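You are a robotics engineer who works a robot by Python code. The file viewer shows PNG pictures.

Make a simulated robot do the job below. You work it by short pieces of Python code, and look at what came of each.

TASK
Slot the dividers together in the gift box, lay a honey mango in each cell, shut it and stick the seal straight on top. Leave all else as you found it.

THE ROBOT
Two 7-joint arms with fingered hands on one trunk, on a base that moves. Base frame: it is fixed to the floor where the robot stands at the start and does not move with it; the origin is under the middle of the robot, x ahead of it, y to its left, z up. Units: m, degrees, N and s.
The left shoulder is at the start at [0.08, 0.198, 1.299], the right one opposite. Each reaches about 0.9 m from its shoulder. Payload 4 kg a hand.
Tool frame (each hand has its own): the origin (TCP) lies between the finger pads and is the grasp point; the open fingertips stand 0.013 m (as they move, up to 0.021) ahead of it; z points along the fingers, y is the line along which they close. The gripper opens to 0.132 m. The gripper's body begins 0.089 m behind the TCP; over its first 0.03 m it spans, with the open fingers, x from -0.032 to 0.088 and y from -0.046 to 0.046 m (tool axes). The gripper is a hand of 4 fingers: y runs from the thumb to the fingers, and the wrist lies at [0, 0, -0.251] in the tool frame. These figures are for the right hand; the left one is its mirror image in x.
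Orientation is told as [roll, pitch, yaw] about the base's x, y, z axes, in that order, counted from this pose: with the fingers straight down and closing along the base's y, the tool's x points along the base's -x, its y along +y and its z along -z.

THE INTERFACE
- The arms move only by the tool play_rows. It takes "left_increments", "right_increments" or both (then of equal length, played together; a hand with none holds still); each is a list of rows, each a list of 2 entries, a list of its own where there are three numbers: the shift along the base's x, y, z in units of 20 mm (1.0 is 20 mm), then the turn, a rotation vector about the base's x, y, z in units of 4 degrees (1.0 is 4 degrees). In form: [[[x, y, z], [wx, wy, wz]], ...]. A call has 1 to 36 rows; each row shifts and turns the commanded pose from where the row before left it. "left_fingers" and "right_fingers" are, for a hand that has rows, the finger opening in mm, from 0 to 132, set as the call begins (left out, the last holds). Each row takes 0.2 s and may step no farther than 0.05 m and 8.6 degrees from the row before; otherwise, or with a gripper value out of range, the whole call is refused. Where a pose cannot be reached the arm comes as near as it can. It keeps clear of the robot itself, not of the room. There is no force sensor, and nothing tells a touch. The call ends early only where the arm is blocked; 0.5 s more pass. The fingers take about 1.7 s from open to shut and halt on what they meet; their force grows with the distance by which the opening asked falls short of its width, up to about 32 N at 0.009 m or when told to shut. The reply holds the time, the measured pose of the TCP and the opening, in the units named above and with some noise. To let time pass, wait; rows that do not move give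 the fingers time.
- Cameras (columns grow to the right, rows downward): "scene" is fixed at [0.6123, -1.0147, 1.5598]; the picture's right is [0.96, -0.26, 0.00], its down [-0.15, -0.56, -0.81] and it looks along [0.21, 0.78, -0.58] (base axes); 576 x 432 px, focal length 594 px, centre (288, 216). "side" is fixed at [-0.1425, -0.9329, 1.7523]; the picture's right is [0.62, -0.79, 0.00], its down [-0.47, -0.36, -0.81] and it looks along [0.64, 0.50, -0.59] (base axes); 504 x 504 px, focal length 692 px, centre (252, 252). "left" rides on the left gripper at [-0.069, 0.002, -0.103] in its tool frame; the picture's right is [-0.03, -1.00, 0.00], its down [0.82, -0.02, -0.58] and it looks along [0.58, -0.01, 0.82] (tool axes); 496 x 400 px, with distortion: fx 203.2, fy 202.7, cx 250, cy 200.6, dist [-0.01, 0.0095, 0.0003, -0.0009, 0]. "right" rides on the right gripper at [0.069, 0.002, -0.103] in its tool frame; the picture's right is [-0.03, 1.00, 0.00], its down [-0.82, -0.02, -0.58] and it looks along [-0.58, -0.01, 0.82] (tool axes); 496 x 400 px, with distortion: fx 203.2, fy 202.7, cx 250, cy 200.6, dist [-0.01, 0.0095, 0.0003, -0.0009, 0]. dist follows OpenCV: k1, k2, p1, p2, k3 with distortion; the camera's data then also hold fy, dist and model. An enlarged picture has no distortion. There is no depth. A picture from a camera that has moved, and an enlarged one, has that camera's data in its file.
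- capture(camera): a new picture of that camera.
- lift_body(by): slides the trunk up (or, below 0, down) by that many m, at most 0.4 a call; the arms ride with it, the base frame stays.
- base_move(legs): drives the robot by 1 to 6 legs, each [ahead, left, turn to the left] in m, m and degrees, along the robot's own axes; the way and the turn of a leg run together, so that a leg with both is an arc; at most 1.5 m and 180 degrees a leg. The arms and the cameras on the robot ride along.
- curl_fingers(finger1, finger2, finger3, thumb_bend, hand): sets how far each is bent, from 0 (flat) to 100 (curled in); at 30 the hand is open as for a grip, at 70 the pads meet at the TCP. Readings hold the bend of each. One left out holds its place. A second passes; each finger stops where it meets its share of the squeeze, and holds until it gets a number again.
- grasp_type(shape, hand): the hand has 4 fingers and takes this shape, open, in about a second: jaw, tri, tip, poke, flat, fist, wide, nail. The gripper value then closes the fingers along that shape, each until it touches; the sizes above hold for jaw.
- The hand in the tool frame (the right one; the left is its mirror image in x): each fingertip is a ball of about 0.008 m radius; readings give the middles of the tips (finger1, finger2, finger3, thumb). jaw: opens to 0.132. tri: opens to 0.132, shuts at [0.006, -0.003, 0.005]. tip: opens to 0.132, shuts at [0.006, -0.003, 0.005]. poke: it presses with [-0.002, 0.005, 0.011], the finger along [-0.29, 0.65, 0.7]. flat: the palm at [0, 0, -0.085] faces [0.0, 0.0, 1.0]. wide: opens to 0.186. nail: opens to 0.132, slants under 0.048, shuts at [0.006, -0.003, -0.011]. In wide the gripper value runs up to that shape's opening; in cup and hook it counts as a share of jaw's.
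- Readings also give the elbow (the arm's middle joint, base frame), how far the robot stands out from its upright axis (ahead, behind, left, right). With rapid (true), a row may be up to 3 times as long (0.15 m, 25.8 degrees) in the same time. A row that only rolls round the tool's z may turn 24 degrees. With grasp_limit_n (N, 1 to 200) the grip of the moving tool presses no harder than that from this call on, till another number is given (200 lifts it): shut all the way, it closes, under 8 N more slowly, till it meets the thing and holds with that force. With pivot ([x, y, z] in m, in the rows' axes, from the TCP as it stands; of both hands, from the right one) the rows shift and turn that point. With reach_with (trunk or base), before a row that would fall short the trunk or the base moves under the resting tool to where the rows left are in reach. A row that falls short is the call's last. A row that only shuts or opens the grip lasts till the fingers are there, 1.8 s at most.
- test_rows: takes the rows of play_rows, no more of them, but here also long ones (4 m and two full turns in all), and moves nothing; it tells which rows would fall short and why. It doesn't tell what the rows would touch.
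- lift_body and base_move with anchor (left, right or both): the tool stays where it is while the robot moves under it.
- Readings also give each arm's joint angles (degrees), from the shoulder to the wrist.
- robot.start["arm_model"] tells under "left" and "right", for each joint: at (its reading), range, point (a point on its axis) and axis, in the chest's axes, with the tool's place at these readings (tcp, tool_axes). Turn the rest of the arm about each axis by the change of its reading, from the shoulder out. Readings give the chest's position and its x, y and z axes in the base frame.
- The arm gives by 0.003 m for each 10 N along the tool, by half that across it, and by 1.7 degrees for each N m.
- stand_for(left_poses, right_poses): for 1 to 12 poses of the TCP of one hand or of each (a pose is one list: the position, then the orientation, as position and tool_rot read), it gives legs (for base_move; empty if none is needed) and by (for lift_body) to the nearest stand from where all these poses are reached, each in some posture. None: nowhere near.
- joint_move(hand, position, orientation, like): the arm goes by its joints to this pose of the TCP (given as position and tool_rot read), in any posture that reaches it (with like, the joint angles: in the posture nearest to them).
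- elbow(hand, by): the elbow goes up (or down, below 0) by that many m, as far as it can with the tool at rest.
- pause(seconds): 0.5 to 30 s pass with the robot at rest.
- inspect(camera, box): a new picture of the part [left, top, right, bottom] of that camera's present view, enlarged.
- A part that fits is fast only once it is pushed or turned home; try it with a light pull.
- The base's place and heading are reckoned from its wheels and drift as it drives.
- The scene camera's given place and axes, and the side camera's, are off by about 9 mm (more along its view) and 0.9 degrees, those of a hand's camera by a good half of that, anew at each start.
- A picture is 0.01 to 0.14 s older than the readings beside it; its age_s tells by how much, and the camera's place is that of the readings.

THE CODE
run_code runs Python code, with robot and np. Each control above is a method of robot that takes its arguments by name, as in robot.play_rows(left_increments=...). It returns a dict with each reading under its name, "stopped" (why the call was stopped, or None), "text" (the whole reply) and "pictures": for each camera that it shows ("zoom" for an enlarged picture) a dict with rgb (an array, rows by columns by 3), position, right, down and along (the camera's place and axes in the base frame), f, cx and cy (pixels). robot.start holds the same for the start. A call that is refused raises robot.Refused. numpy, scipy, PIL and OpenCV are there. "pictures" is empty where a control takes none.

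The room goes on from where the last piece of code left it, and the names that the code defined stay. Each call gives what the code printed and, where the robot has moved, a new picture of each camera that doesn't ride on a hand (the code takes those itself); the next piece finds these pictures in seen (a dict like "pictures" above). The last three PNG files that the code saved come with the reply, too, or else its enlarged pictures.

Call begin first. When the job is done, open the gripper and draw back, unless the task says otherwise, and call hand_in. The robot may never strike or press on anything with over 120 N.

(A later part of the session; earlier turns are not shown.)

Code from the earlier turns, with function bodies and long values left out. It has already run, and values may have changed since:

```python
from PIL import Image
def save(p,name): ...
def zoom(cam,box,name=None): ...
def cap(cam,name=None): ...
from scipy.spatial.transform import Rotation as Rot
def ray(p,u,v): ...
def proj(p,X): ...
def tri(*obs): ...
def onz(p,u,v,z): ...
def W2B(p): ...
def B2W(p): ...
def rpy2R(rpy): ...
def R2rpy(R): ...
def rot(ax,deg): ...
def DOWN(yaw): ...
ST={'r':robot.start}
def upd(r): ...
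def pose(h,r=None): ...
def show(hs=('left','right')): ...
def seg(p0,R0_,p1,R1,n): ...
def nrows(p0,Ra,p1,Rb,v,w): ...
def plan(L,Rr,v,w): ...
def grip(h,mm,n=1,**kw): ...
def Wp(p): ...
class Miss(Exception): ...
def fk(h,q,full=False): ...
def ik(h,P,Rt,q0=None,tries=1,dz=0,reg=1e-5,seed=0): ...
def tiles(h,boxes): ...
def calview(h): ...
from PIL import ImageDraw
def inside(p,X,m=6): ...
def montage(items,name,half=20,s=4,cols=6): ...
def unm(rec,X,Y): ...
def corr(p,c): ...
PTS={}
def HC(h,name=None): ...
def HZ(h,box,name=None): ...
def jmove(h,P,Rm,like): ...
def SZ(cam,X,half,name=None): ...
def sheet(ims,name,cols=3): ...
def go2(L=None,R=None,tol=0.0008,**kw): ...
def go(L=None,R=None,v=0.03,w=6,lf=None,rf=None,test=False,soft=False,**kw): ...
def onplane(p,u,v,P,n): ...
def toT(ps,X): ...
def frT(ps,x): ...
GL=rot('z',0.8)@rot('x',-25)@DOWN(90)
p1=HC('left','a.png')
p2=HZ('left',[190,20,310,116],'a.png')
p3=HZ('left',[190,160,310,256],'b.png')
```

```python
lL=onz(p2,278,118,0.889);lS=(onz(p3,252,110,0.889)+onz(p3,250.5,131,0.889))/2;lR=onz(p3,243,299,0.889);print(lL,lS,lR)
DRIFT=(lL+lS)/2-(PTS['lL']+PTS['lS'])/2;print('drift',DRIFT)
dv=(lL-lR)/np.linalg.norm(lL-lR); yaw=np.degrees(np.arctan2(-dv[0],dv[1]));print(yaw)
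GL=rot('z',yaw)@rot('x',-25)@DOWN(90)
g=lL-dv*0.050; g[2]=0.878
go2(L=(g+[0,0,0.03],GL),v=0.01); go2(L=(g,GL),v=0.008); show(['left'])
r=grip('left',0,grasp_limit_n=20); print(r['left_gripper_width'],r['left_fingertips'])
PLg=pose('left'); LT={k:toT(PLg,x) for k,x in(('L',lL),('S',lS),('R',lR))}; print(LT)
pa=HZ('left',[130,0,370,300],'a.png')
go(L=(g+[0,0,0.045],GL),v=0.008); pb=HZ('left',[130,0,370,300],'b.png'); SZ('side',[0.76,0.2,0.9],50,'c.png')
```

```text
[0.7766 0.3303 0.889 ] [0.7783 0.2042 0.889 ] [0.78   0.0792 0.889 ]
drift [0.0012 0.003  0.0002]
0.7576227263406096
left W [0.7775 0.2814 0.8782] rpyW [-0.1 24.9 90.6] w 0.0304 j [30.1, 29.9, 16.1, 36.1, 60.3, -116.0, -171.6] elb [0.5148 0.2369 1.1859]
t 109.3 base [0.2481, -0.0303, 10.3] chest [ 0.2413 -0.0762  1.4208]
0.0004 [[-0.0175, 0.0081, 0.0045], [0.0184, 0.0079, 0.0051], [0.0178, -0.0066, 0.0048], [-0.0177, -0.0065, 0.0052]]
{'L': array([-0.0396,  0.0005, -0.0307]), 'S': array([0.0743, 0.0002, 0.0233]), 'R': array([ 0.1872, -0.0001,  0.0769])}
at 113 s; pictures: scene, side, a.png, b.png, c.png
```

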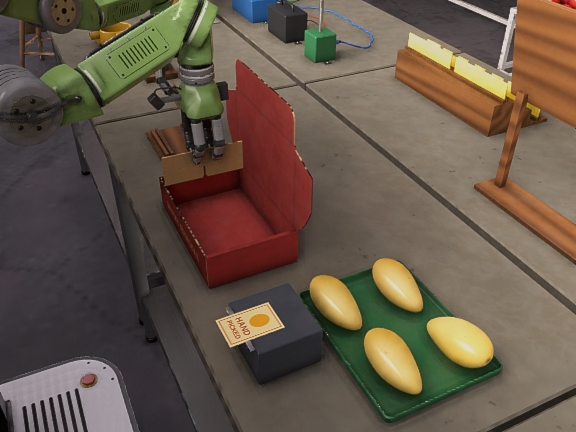

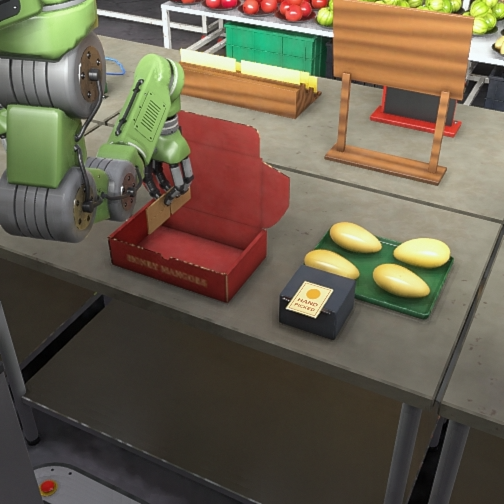

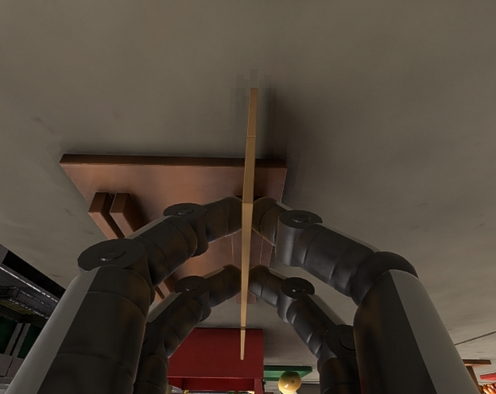

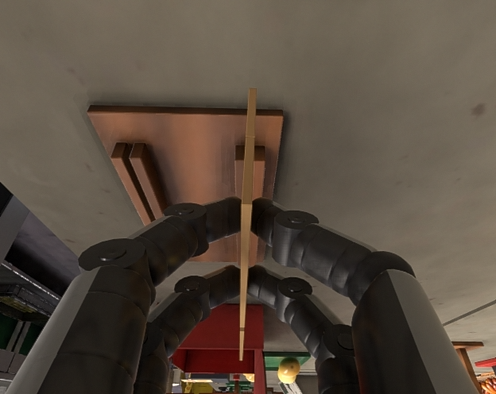

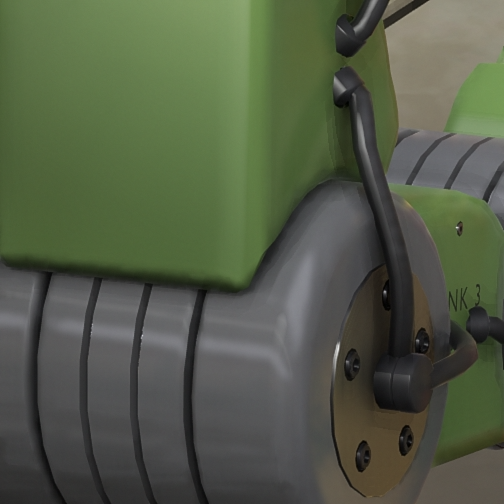

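```python
BC=np.array([0.721,-0.189,0])+[0.001,0.003,0]   # box centre
BY=0.9
GLb=rot('z',BY)@rot('x',-25)@DOWN(90)
def Lfor(slot,Rm=None):
    Rm=GLb if Rm is None else Rm
    return (np.array(slot)-Rm@LT['S'],Rm)
go(L=(g+[-0.02,0,0.10],GL),R=([0.70,-0.39,1.01],DOWN(0)),v=0.02)
go(L=[([0.722,0.2,0.978],GLb),Lfor([BC[0],BC[1],0.985])],v=0.025); upd(robot.pause(seconds=0.5)); show()
pa=HZ('left',[100,60,400,302],'a.png'); pb=HC('right','b.png'); SZ('scene',[0.72,-0.19,0.92],80,'c.png')
```

```text
left W [ 0.7219 -0.108   0.9739] rpyW [-0.2 25.  91. ] w 0.0004 j [-17.1, -10.7, 55.9, 59.8, 63.6, -118.1, -117.9] elb [0.4272 0.0869 1.1567]
right W [ 0.6987 -0.3913  1.0099] rpyW [-0.1 -0.1  0. ] w 0.0 j [17.1, -21.5, 75.3, 56.5, 55.6, -142.2, -51.5] elb [ 0.4087 -0.3004  1.1898]
t 121.1 base [0.2481, -0.0303, 10.3] chest [ 0.2414 -0.0783  1.4167]
at 121 s; pictures: scene, side, a.png, b.png, c.png
```

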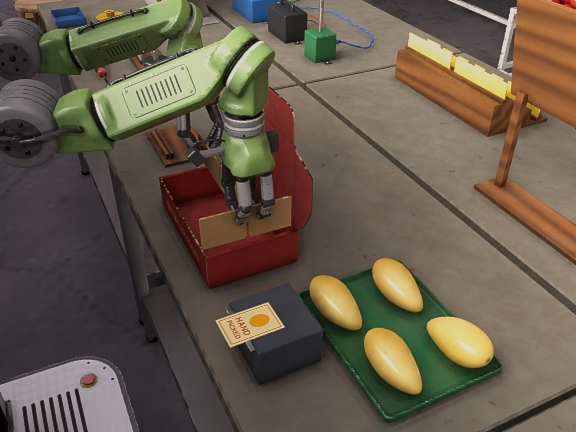

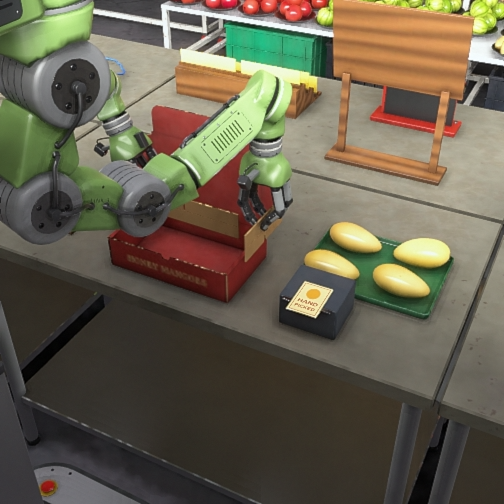

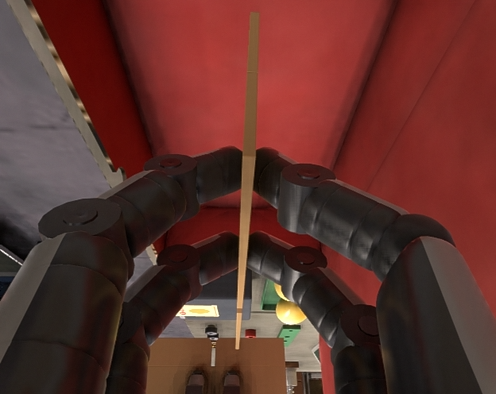

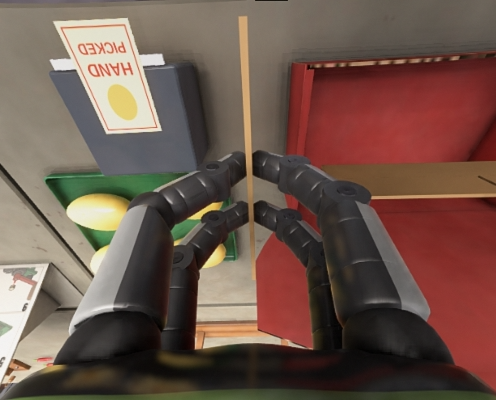

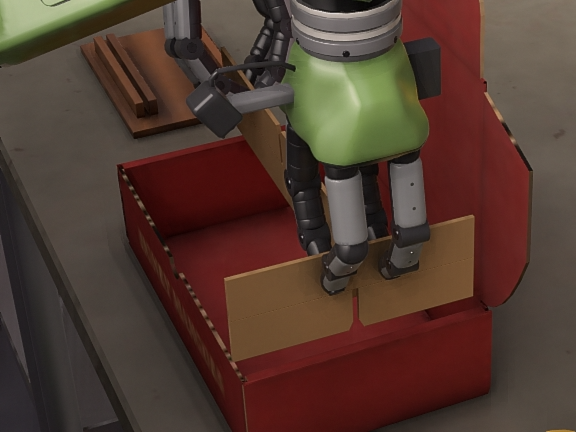

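```python
go2(L=Lfor([BC[0],BC[1],0.958]),v=0.01); upd(robot.pause(seconds=0.5))
pa=HZ('left',[150,0,350,160],'a.png'); ps=pose('left')
print('L end top',frT(ps,LT['L']),'bottom px',proj(pa,frT(ps,LT['L'])-[0,0,0.06]))
zs=SZ('side',[0.72,-0.19,0.90],75,'b.png'); pr=HZ('right',[270,20,496,250],'c.png')
```

```text
L end top [ 0.7207 -0.0606  0.9591] bottom px [252.5611 159.4283]
at 123 s; pictures: scene, side, a.png, b.png, c.png
```

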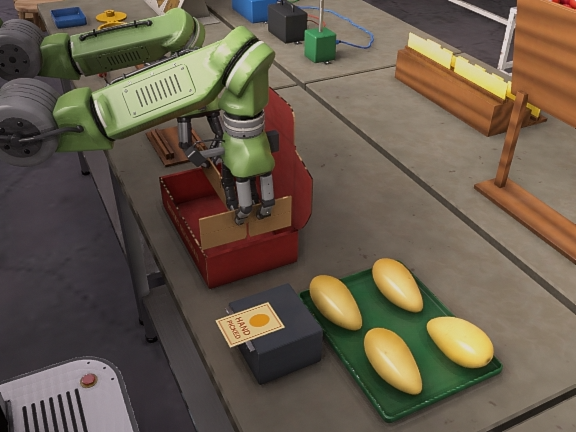

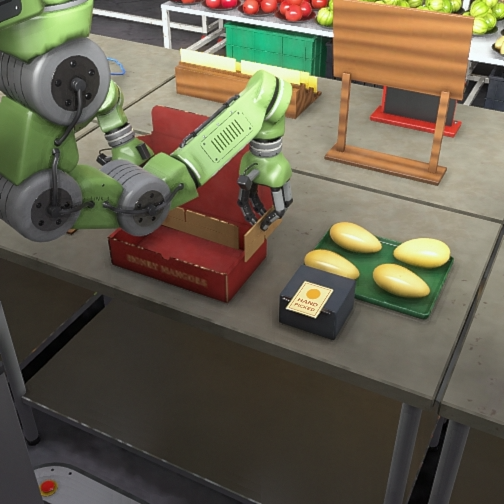

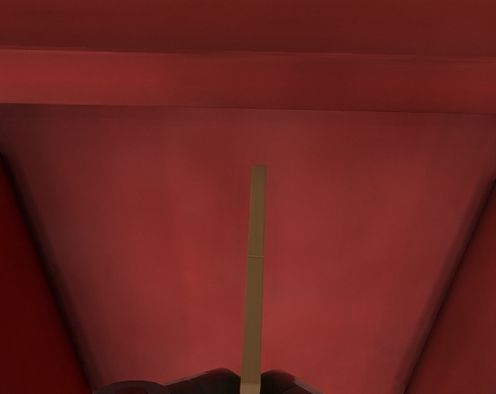

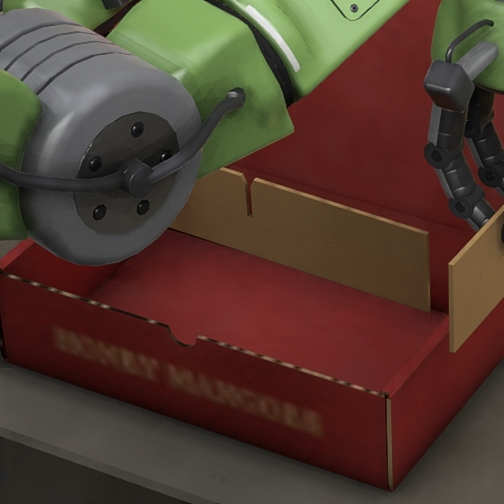

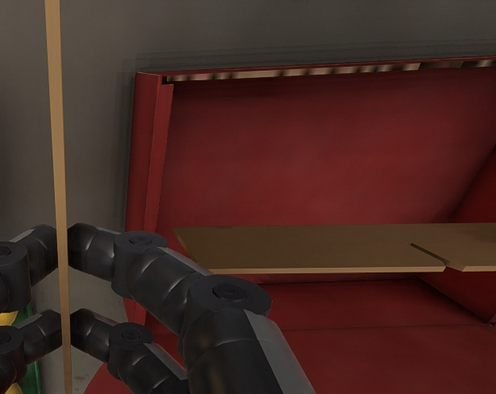

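```python
wl=onz(pa,258,108,0.895);wlo=onz(pa,258,54,0.895);el=onz(pa,259,166,0.899);print(wl,wlo,el)
wr=onz(pr,156,228,0.895);er=onz(pr,174,229,0.899);print(wr,er, 'front inner',onz(pr,300,78,0.895))
gl=wl[1]-el[1];gr=er[1]-wr[1];print(gl,gr)
slot=frT(pose('left'),LT['S']);print(slot)
BC[1]=slot[1]+(gl-gr)/2;print(BC)
go2(L=Lfor([BC[0],BC[1],0.90]),v=0.008); upd(robot.pause(seconds=0.5))
pa=HZ('left',[100,0,400,242],'a.png');zs=SZ('side',[0.72,-0.19,0.88],75,'b.png'); pr=HZ('right',[270,20,496,250],'c.png');show()
```

```text
[ 0.7215 -0.0532  0.895 ] [ 0.7211 -0.0447  0.895 ] [ 0.7221 -0.0619  0.899 ]
[ 0.7202 -0.3297  0.895 ] [ 0.7196 -0.3188  0.899 ] front inner [ 0.6381 -0.2637  0.895 ]
0.00872525800109468 0.010905793779569184
[ 0.7221 -0.1866  0.958 ]
[ 0.722  -0.1877  0.    ]
left W [ 0.7213 -0.1109  0.8889] rpyW [ 0.1 24.8 91. ] w 0.0004 j [-17.5, -6.1, 43.7, 54.5, 55.3, -101.8, -130.8] elb [0.4255 0.0851 1.1446]
right W [ 0.6986 -0.3913  1.0099] rpyW [-0.1 -0.1  0. ] w 0.0 j [17.2, -21.3, 74.4, 56.8, 55.0, -141.5, -52.1] elb [ 0.4118 -0.3017  1.1913]
t 126.4 base [0.2481, -0.0303, 10.3] chest [ 0.2412 -0.0774  1.4218]
at 126 s; pictures: scene, side, a.png, b.png, c.png
```

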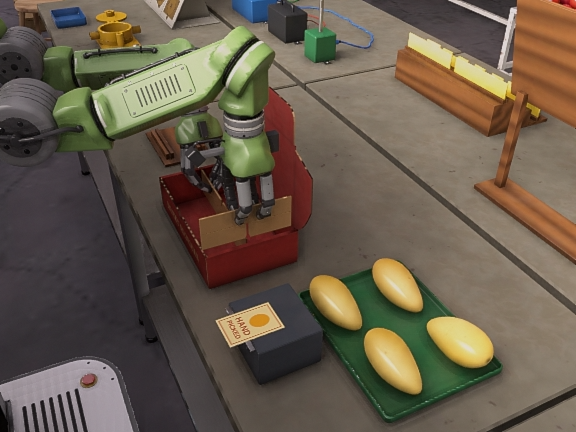

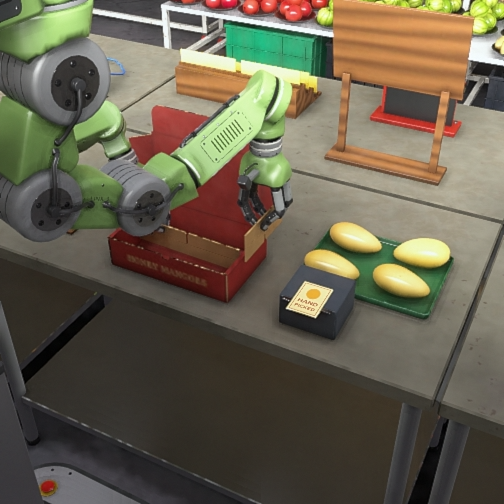

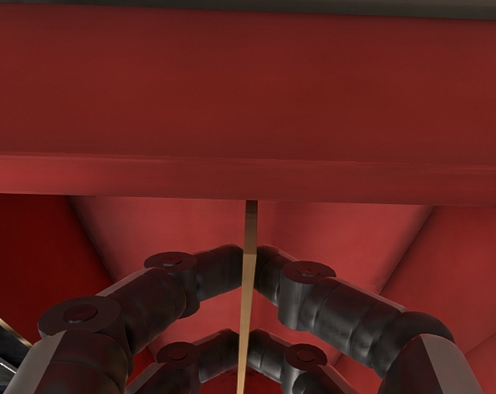

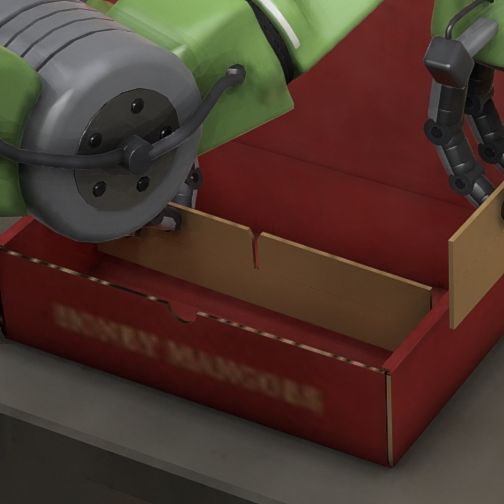

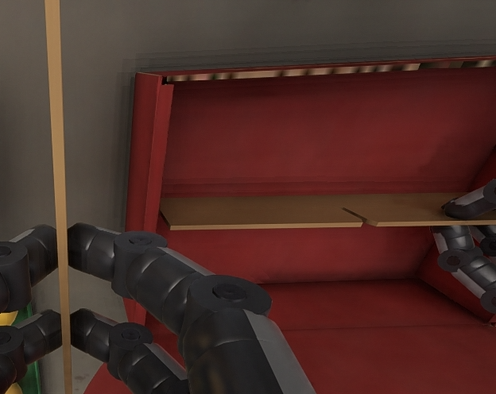

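```python
go2(L=Lfor([BC[0],BC[1],0.8865]),v=0.005)
RS=np.array([0.003,0,0.0495]); GRb=DOWN(BY)
def Rfor(slot): return (np.array(slot)-GRb@RS,GRb)
go(R=[([0.71,-0.30,1.0],GRb),([0.715,-0.20,0.99],GRb)],v=0.02)
go2(R=Rfor([BC[0],BC[1],0.915]),v=0.01); upd(robot.pause(seconds=0.5)); show()
print('long slot',frT(pose('left'),LT['S']),'short slot',frT(pose('right'),RS))
pa=HZ('left',[160,130,340,275],'a.png');pr=HZ('right',[160,60,340,205],'b.png');zs=SZ('scene',[0.72,-0.19,0.93],80,'c.png')
```

```text
OFF right [ 0.0003  0.0029 -0.002 ] 0.2
OFF right [ 0.0012 -0.0016  0.0023] 0.1
left W [ 0.7224 -0.109   0.877 ] rpyW [ 0.2 24.6 91. ] w 0.0004 j [-17.6, -5.0, 41.8, 53.5, 54.3, -99.6, -132.5] elb [0.4271 0.0853 1.1415]
right W [ 0.7241 -0.1872  0.965 ] rpyW [0. 0. 1.] w 0.0 j [-12.1, -17.1, 70.0, 49.5, 45.8, -128.0, -33.0] elb [ 0.4222 -0.2532  1.1885]
t 133.5 base [0.2481, -0.0303, 10.3] chest [ 0.2404 -0.0782  1.4209]
long slot [ 0.7235 -0.1862  0.8867] short slot [ 0.7211 -0.1872  0.9155]
at 134 s; pictures: scene, side, a.png, b.png, c.png
```

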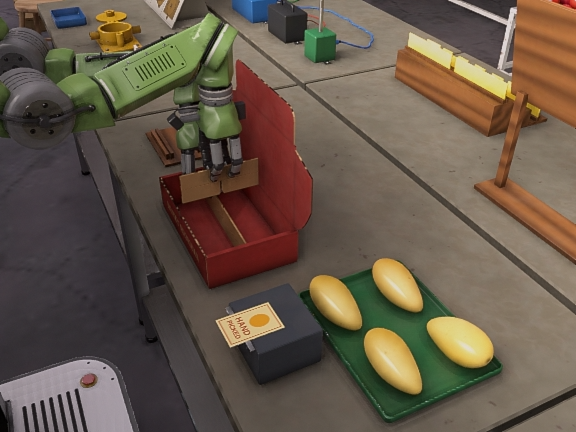

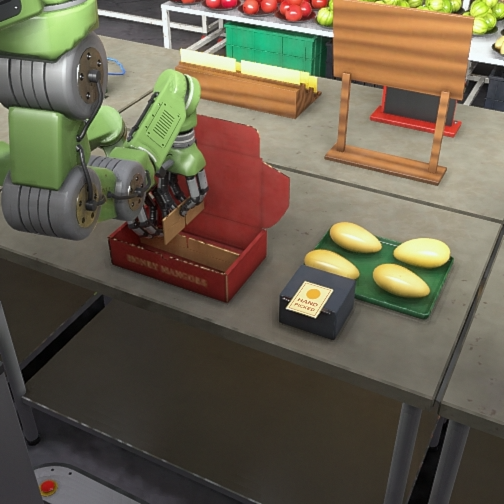

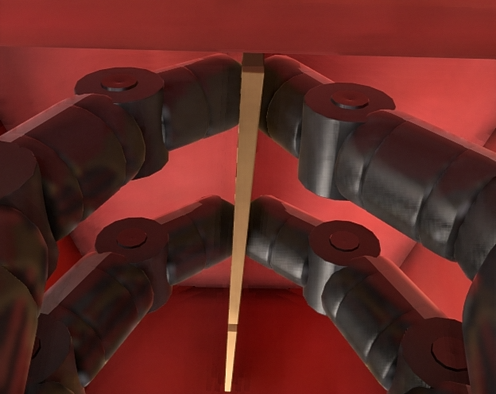

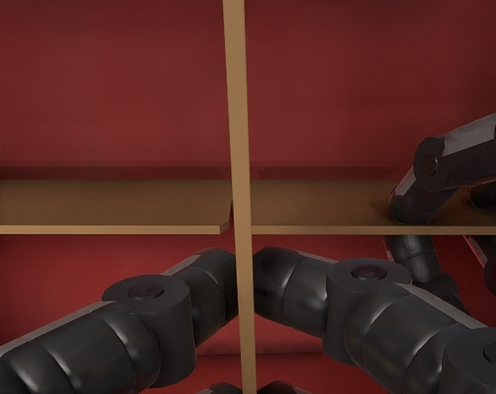

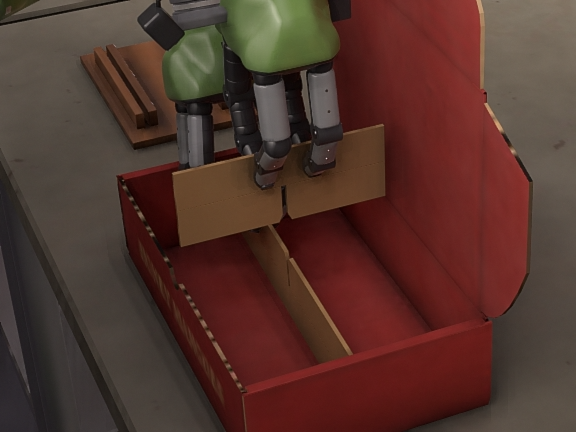

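```python
def nudge(h,d,w=(0,0,0),n=1,wait=0.6,**kw):
    row=[(W2B(d)/0.02/n).tolist(),(W2B(w)/4/n).tolist()]
    r=upd(robot.play_rows(**{h+'_increments':[row]*n},**kw))
    if wait: r=upd(robot.pause(seconds=wait))
    return r
def avgpose(h,n=3):
    ps=[];Rs=[]
    for i in range(n):
        upd(robot.pause(seconds=0.5)); p,Rm=pose(h); ps.append(p);Rs.append(Rm)
    return np.mean(ps,0),Rot.from_matrix(Rs).mean().as_matrix()
nudge('right',[0,0,-0.022],n=4)
def xview():
    global pa,pr,zs
    print('long slot',frT(pose('left'),LT['S']),'short slot',frT(pose('right'),RS))
    pa=HZ('left',[205,225,288,292],'a.png');pr=HZ('right',[207,115,290,182],'b.png');zs=zoom('scene',[176,165,272,237],'c.png')
xview()
```

```text
long slot [ 0.7234 -0.1862  0.8867] short slot [ 0.7216 -0.1856  0.8942]
at 135 s; pictures: scene, side, a.png, b.png, c.png
```

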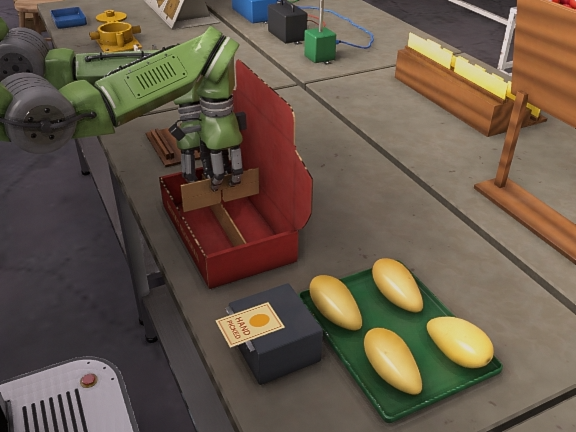

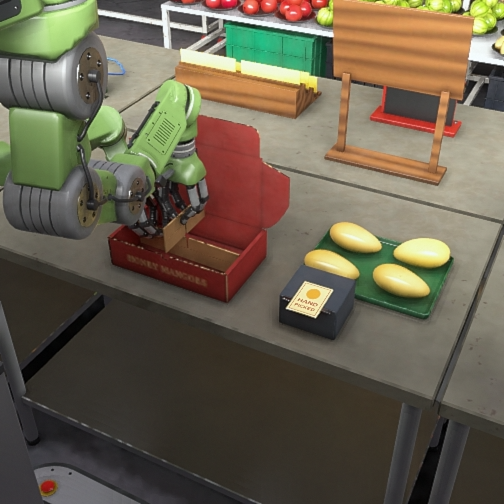

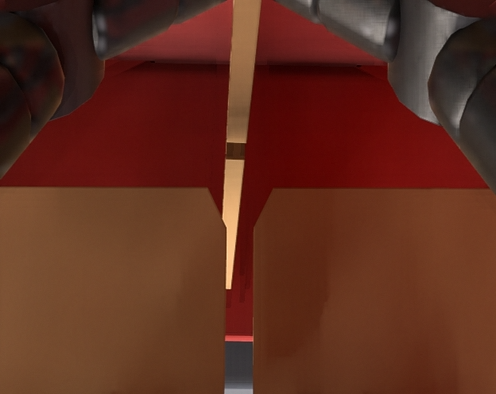

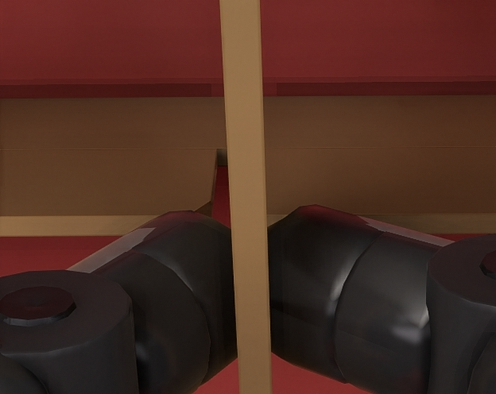

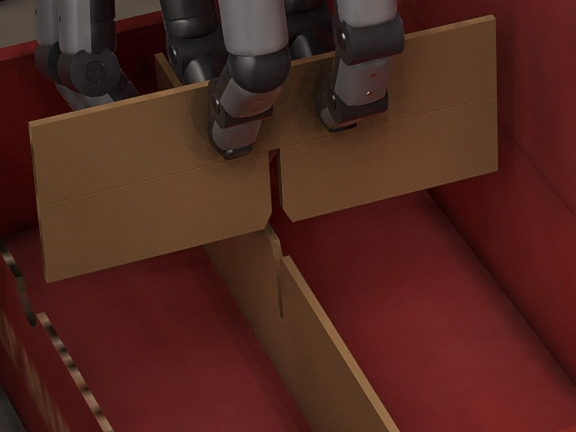

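```python
print(onplane(pr,216,165,[0.7219,0,0],np.array([1.,0,0])))
nudge('right',[-0.0007,-0.0023,-0.005],n=2); xview()
```

```text
[ 0.7219 -0.1926  0.8561]
long slot [ 0.7235 -0.1862  0.8867] short slot [ 0.7204 -0.1898  0.8891]
at 137 s; pictures: scene, side, a.png, b.png, c.png
```

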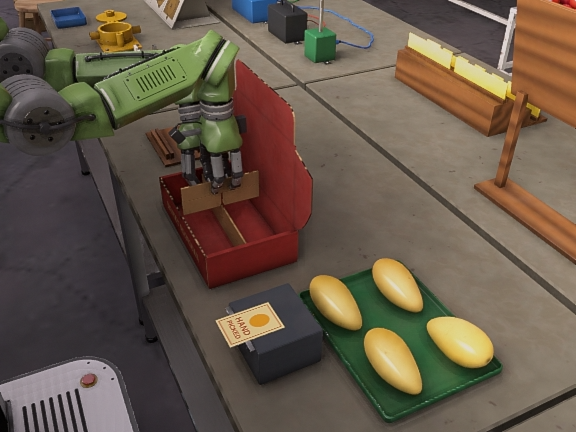

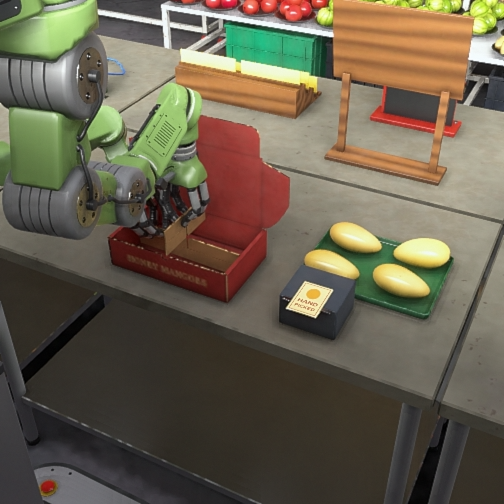

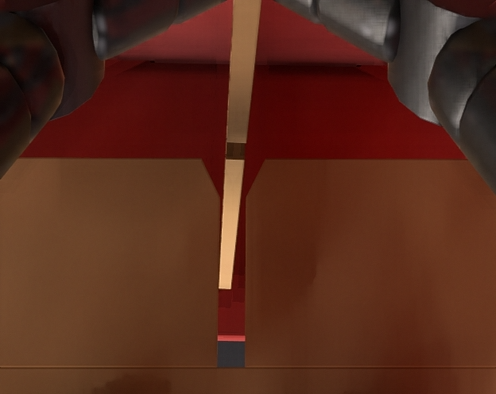

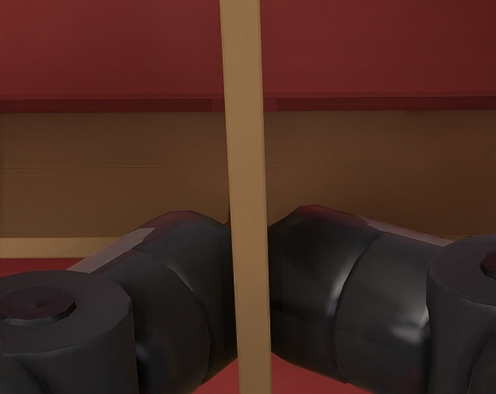

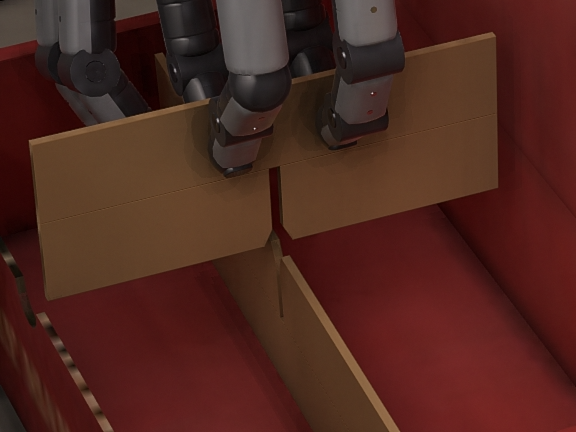

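```python
nudge('right',[0.0005,0,-0.017],n=6); xview()
```

```text
long slot [ 0.7235 -0.1862  0.8866] short slot [ 0.7212 -0.189   0.8722]
at 139 s; pictures: scene, side, a.png, b.png, c.png
```

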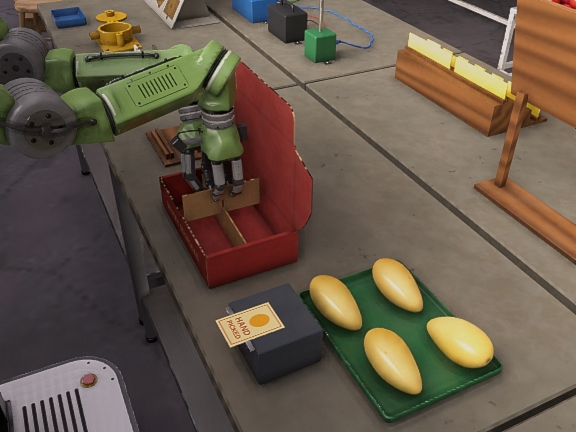

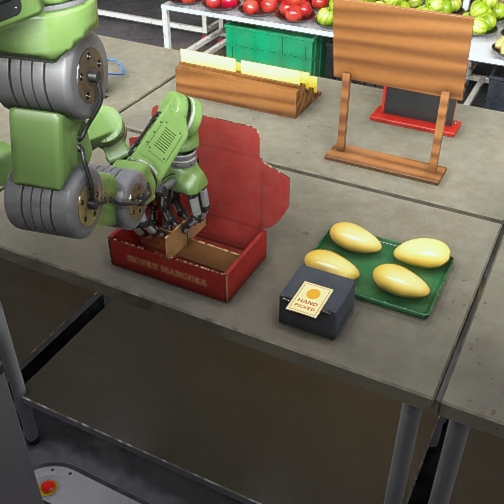

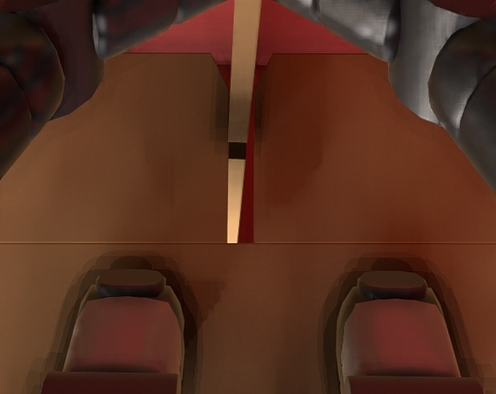

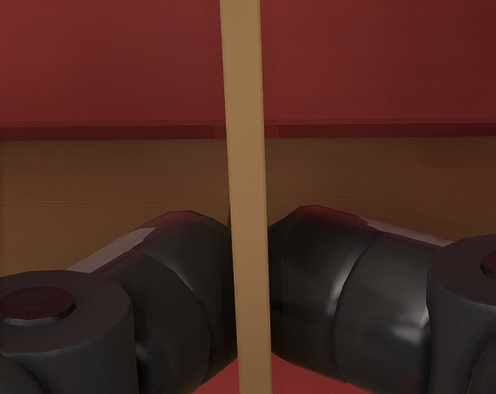

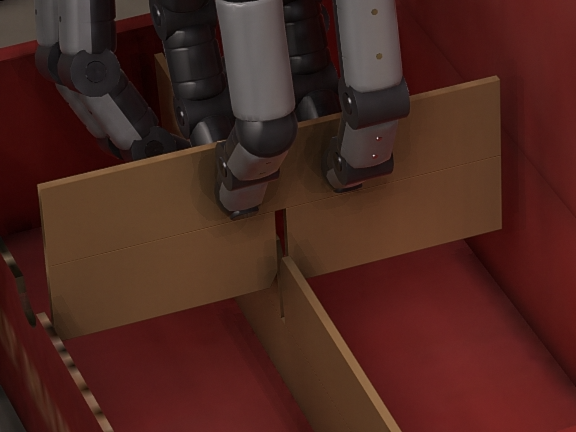

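```python
nudge('right',[-0.0004,0,-0.025],n=6); print(frT(pose('left'),LT['S']),frT(pose('right'),RS)); a1=zoom('scene',[176,170,272,242])['rgb']
nudge('right',[0,0,-0.018],n=6); xview(); zs=zoom('scene',[166,170,292,265],'c.png'); HC('right','b.png')
```

```text
[ 0.7227 -0.188   0.8848] [ 0.7216 -0.1904  0.8477]
long slot [ 0.7226 -0.1881  0.8851] short slot [ 0.7212 -0.1894  0.8289]
at 143 s; pictures: scene, side, a.png, c.png, b.png
```

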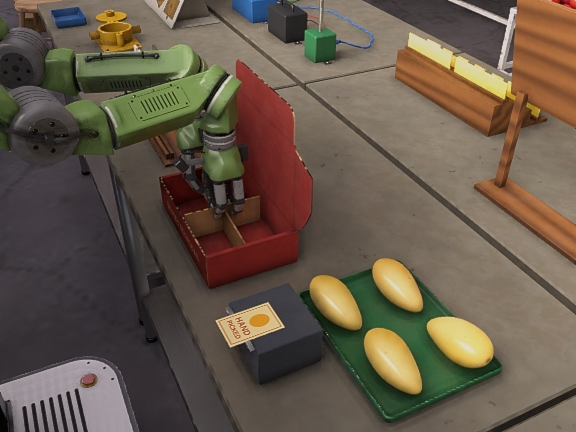

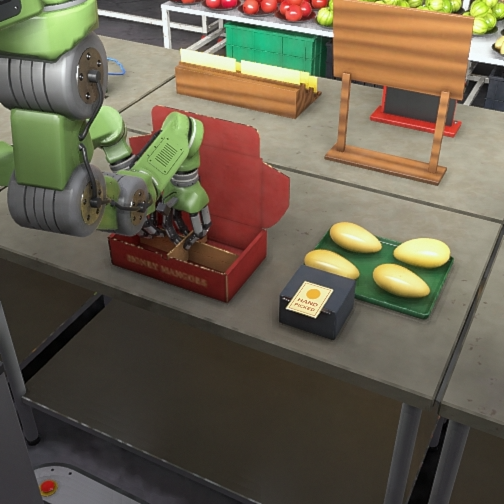

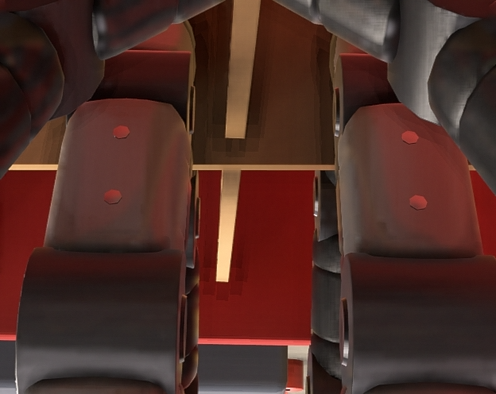

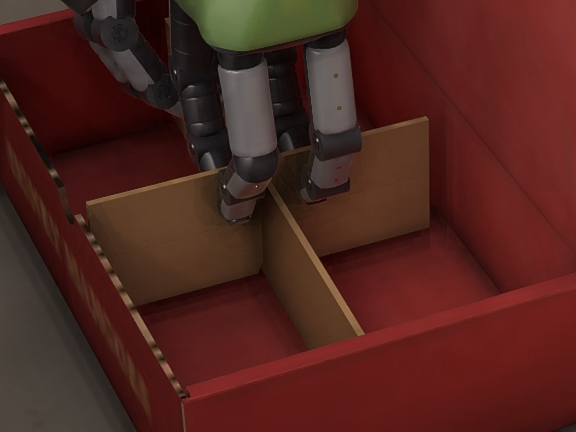

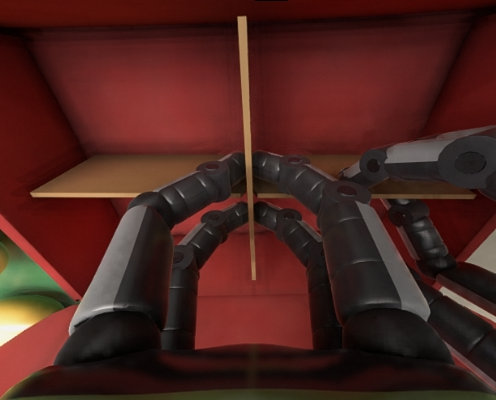

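```python
grip('left',16)
a0=HZ('left',[205,225,288,292])['rgb']
nudge('right',[0.002,0,-0.004],n=4); a1=HZ('left',[205,225,288,292])['rgb']; print(frT(pose('right'),RS)); b1=HZ('right',[207,0,290,67])['rgb']
nudge('right',[0,0,-0.002],n=2); a2=HZ('left',[205,225,288,292])['rgb']; print(frT(pose('right'),RS)); b2=HZ('right',[207,0,290,67])['rgb']
sheet([a0,a1,a2,b1,b2],'a.png'); zs=zoom('scene',[166,170,292,265],'c.png')
```

```text
[ 0.7225 -0.1878  0.8248]
[ 0.7211 -0.1883  0.8233]
at 147 s; pictures: scene, side, a.png, c.png
```

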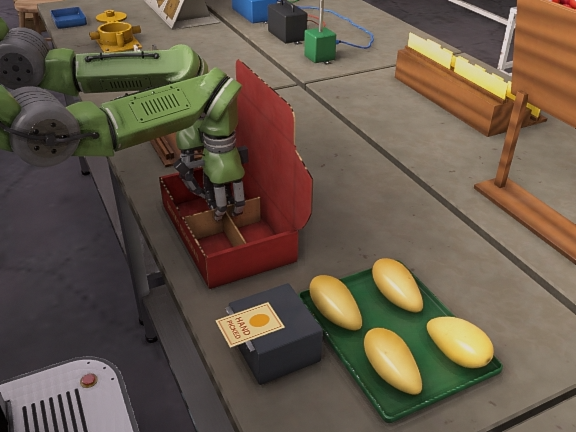

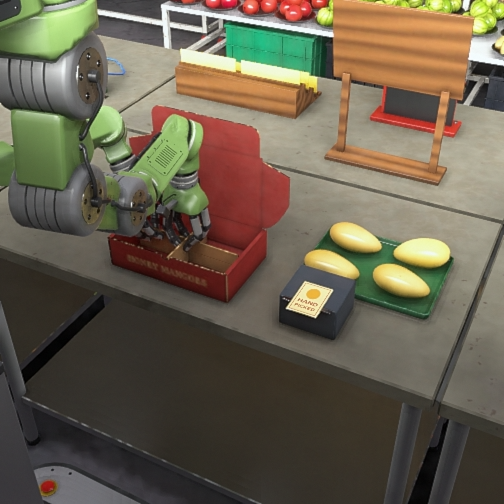

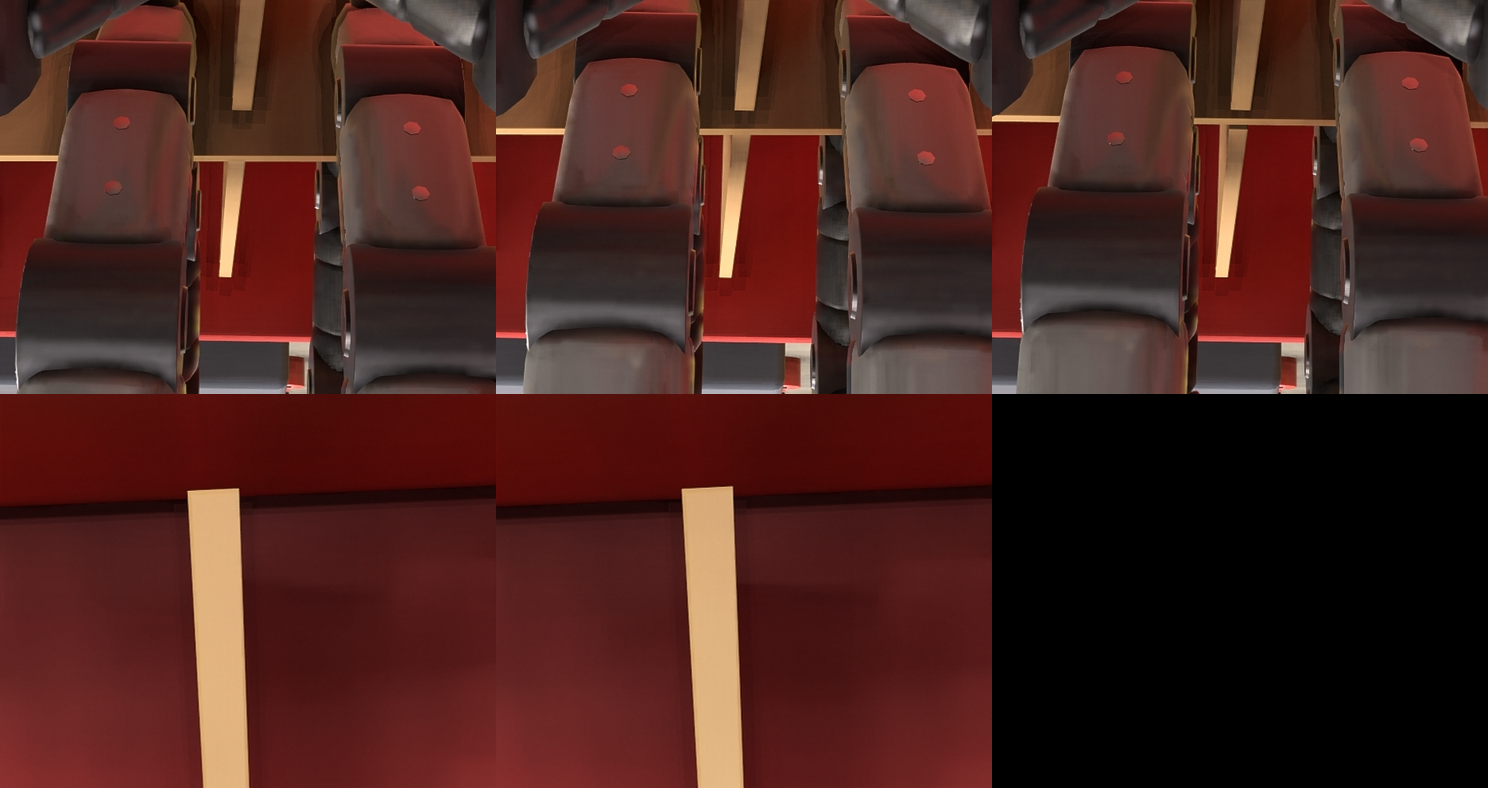

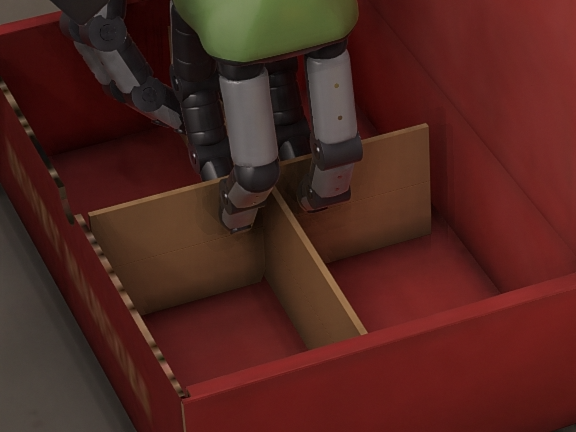

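```python
grip('right',16)
pL,RL=pose('left');pR,RR=pose('right')
go(L=(pL+[0,0.005,0.05],RL),R=(pR+[0,0,0.05],RR),v=0.01)
go(L=([0.69,0.06,1.0],RL),R=([0.71,-0.19,1.0],RR),v=0.025,rf=132); upd(robot.pause(seconds=1.0))
V1=HC('right','a.png'); V1z=HZ('right',[110,30,390,256],'b.png'); zs=zoom('scene',[150,150,320,290],'c.png'); show()
```

```text
OFF right [ 0.0032 -0.0008  0.    ] 0.0
left W [0.6903 0.0594 0.999 ] rpyW [ 0.3 24.7 91. ] w 0.0161 j [6.6, -25.7, 69.6, 63.2, 78.8, -138.5, -124.9] elb [0.3862 0.1255 1.1721]
right W [ 0.7092 -0.1905  0.9999] rpyW [0.2 0.1 0.6] w 0.1315 j [-11.9, -22.4, 78.0, 51.3, 51.2, -136.0, -27.3] elb [ 0.4096 -0.2574  1.2025]
t 153.8 base [0.2481, -0.0303, 10.3] chest [ 0.2419 -0.0759  1.4199]
at 154 s; pictures: scene, side, a.png, b.png, c.png
```

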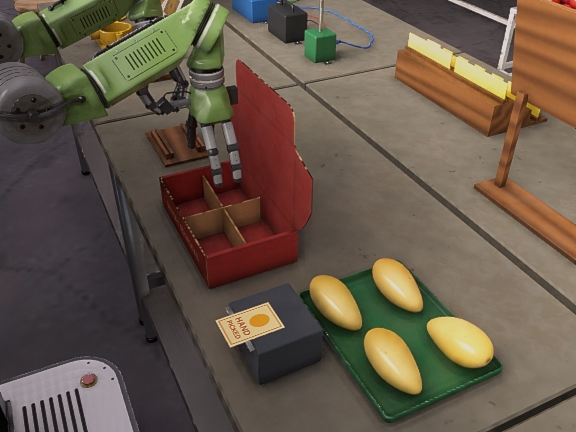

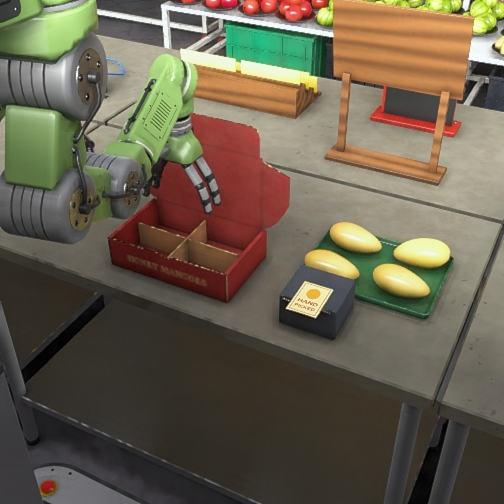

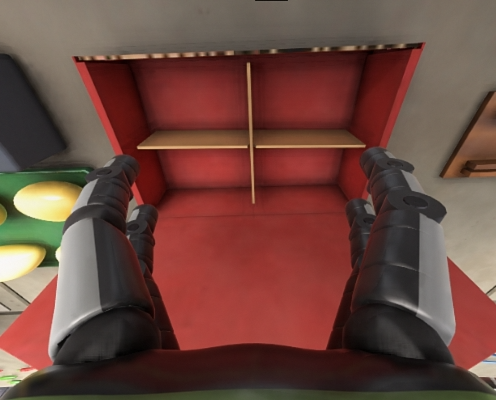

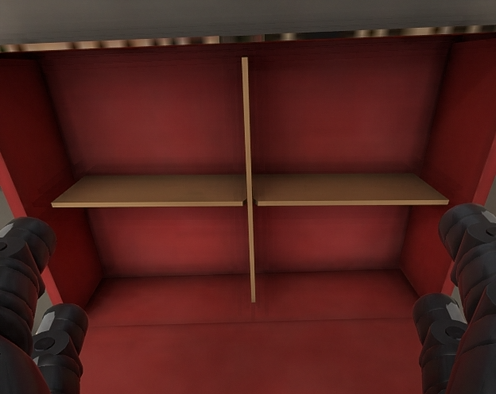

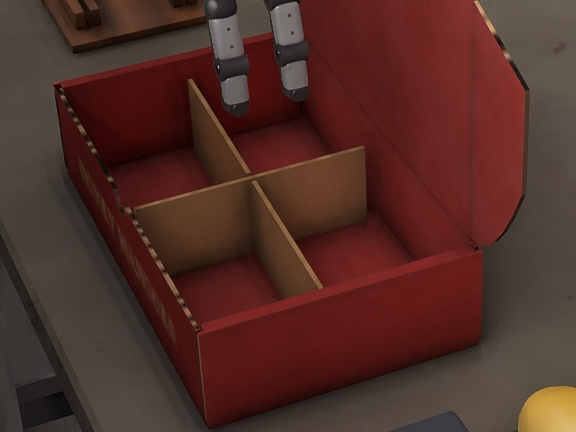

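```python
for nm,px,z in [('short front',(245,58),0.882),('short back',(253,302),0.882),('long R',(52,205),0.882),('long L',(448,202),0.882),('cross',(250,203),0.882),('front wall in',(150,47),0.895),('front wall in',(350,41),0.895),('floor BR',(106,278),0.822),('floor BL',(403,267),0.822)]: print(nm,onz(V1z,*px,z))
go(R=([0.68,-0.14,1.0],DOWN(90)),L=([0.68,0.06,0.97],rot('x',-45)@DOWN(90)),w=8,lf=132); upd(robot.pause(seconds=0.6))
pl=HC('left','a.png'); PRh=pose('right')
c=proj(pl,PRh[0]+[0,0,0.04]);print(c)
bx=[int(c[0]-80),int(c[1]-64),int(c[0]+80),int(c[1]+64)]
FP={}
def fshot(key):
    p=HZ('left',bx); FP[key]=(p,pose('right'),ST['r']['right_fingertips']); 
    im=Image.fromarray(p['rgb']).copy(); d=ImageDraw.Draw(im); ps=pose('right')
    for y in np.arange(-0.08,0.081,0.02):
        d.line([tuple(proj(p,frT(ps,[-0.018,y,-0.09]))),tuple(proj(p,frT(ps,[-0.018,y,0.02])))],fill=(0,255,255) if abs(y)>1e-6 else (255,255,0))
    for z in np.arange(-0.08,0.021,0.02):
        d.line([tuple(proj(p,frT(ps,[-0.018,-0.09,z]))),tuple(proj(p,frT(ps,[-0.018,0.09,z])))],fill=(0,255,255) if abs(z)>1e-6 else (255,255,0))
    d.text((4,4),str(key),fill=(255,255,255)); return np.array(im)
ims=[]
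for mm in (132,112,95,75,55,30):
    r=grip('right',mm); ims.append(fshot(('jaw',mm)))
sheet(ims,'b.png')
```

```text
short front [ 0.6422 -0.1911  0.882 ]
short back [ 0.8009 -0.1887  0.882 ]
long R [ 0.7194 -0.3196  0.882 ]
long L [ 0.7229 -0.06    0.882 ]
cross [ 0.7208 -0.1897  0.882 ]
front wall in [ 0.6366 -0.2374  0.895 ]
front wall in [ 0.6362 -0.14    0.895 ]
floor BR [ 0.8132 -0.3272  0.822 ]
floor BL [ 0.8073 -0.0479  0.822 ]
[247.6352 266.3557]
at 164 s; pictures: scene, side, a.png, b.png
```

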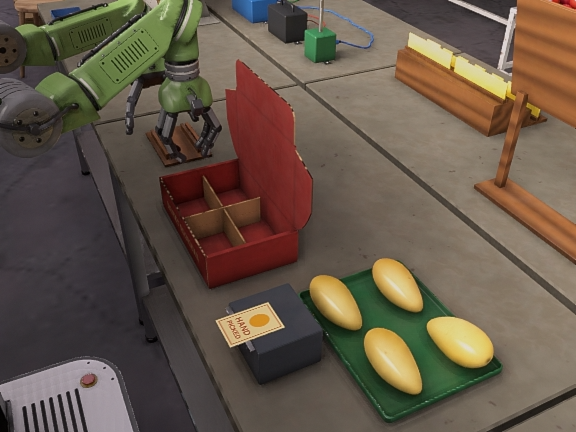

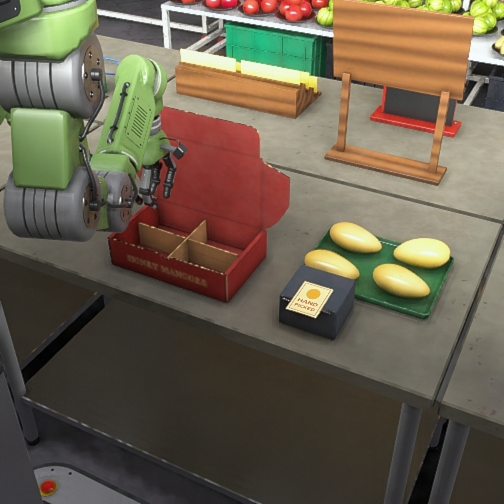

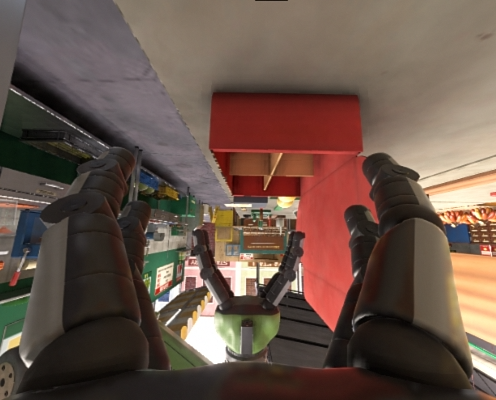

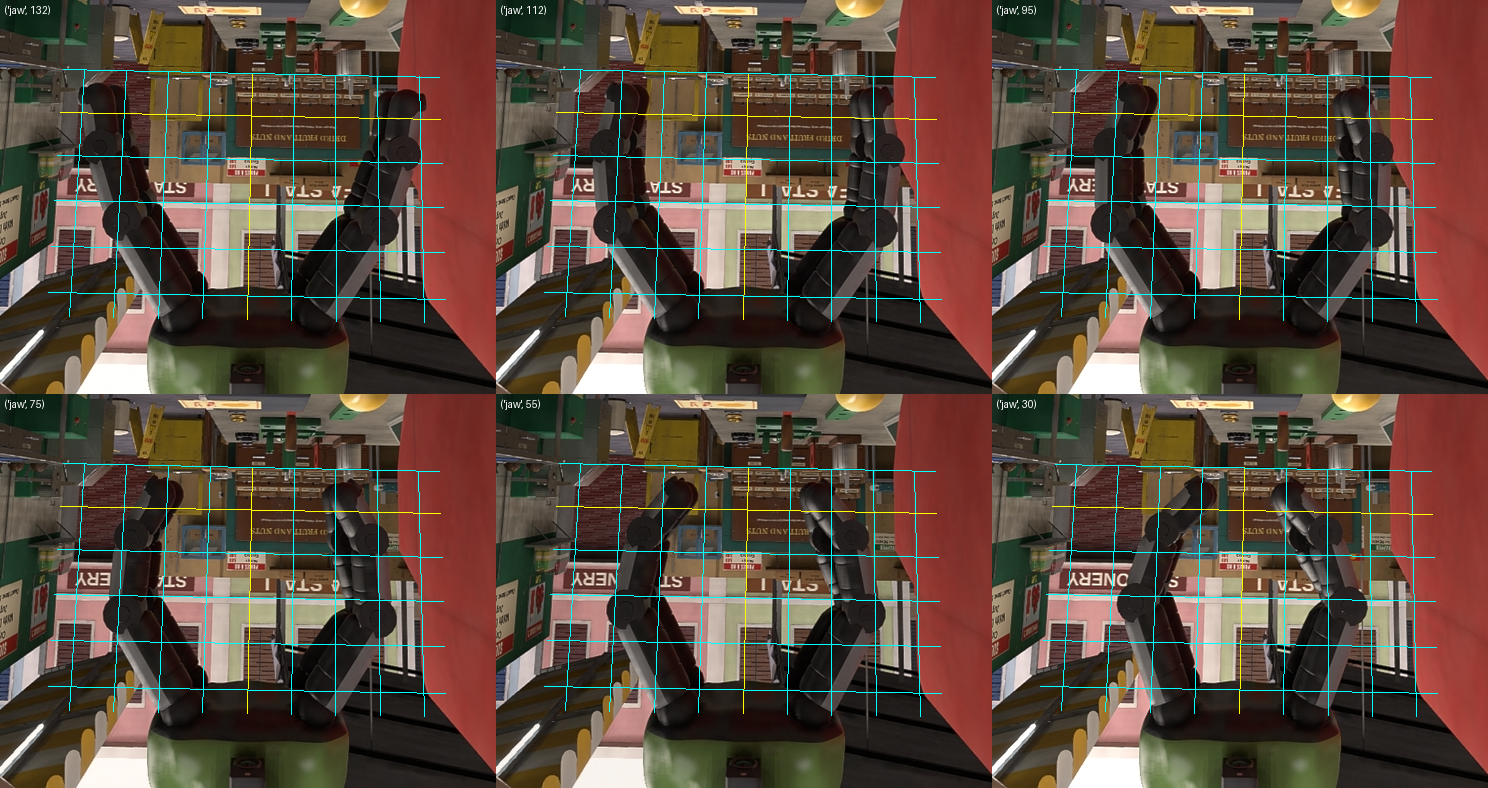

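```python
go(R=([0.68,-0.14,1.0],DOWN(0)),w=8); upd(robot.pause(seconds=0.6))
p=HZ('left',[150,210,350,400]); ps=pose('right')
im=Image.fromarray(p['rgb']).copy(); d=ImageDraw.Draw(im)
for x in np.arange(-0.08,0.101,0.02): d.line([tuple(proj(p,frT(ps,[x,0,-0.24]))),tuple(proj(p,frT(ps,[x,0,0.02])))],fill=(0,255,255) if abs(x)>1e-6 else (255,255,0))
for z in np.arange(-0.24,0.021,0.02): d.line([tuple(proj(p,frT(ps,[-0.09,0,z]))),tuple(proj(p,frT(ps,[0.1,0,z])))],fill=(0,255,255) if abs(z)>1e-6 else (255,255,0))
im.resize((992,788),Image.BICUBIC).save('a.png')
go(L=([0.68,0.33,1.0],rot('x',-20)@DOWN(180)),R=([0.69,-0.33,1.02],DOWN(0)),w=8,lf=30,rf=132)
r=upd(robot.base_move(legs=[[0,-0.18,0]])); show()
```

```text
left W [0.6811 0.1452 1.    ] rpyW [ 19.8  -0.2 179.9] w 0.0307 j [39.0, -4.1, 74.7, 26.8, 71.4, -141.6, -70.3] elb [0.4422 0.0405 1.2342]
right W [ 0.6901 -0.5118  1.0208] rpyW [ 0.1  0.1 -0.1] w 0.1317 j [8.5, -30.1, 84.4, 54.5, 53.7, -139.7, -44.6] elb [ 0.39   -0.4669  1.2103]
t 173.0 base [0.2837, -0.2142, 10.6] chest [ 0.2418 -0.2601  1.4228]
at 173 s; pictures: scene, side, a.png
```

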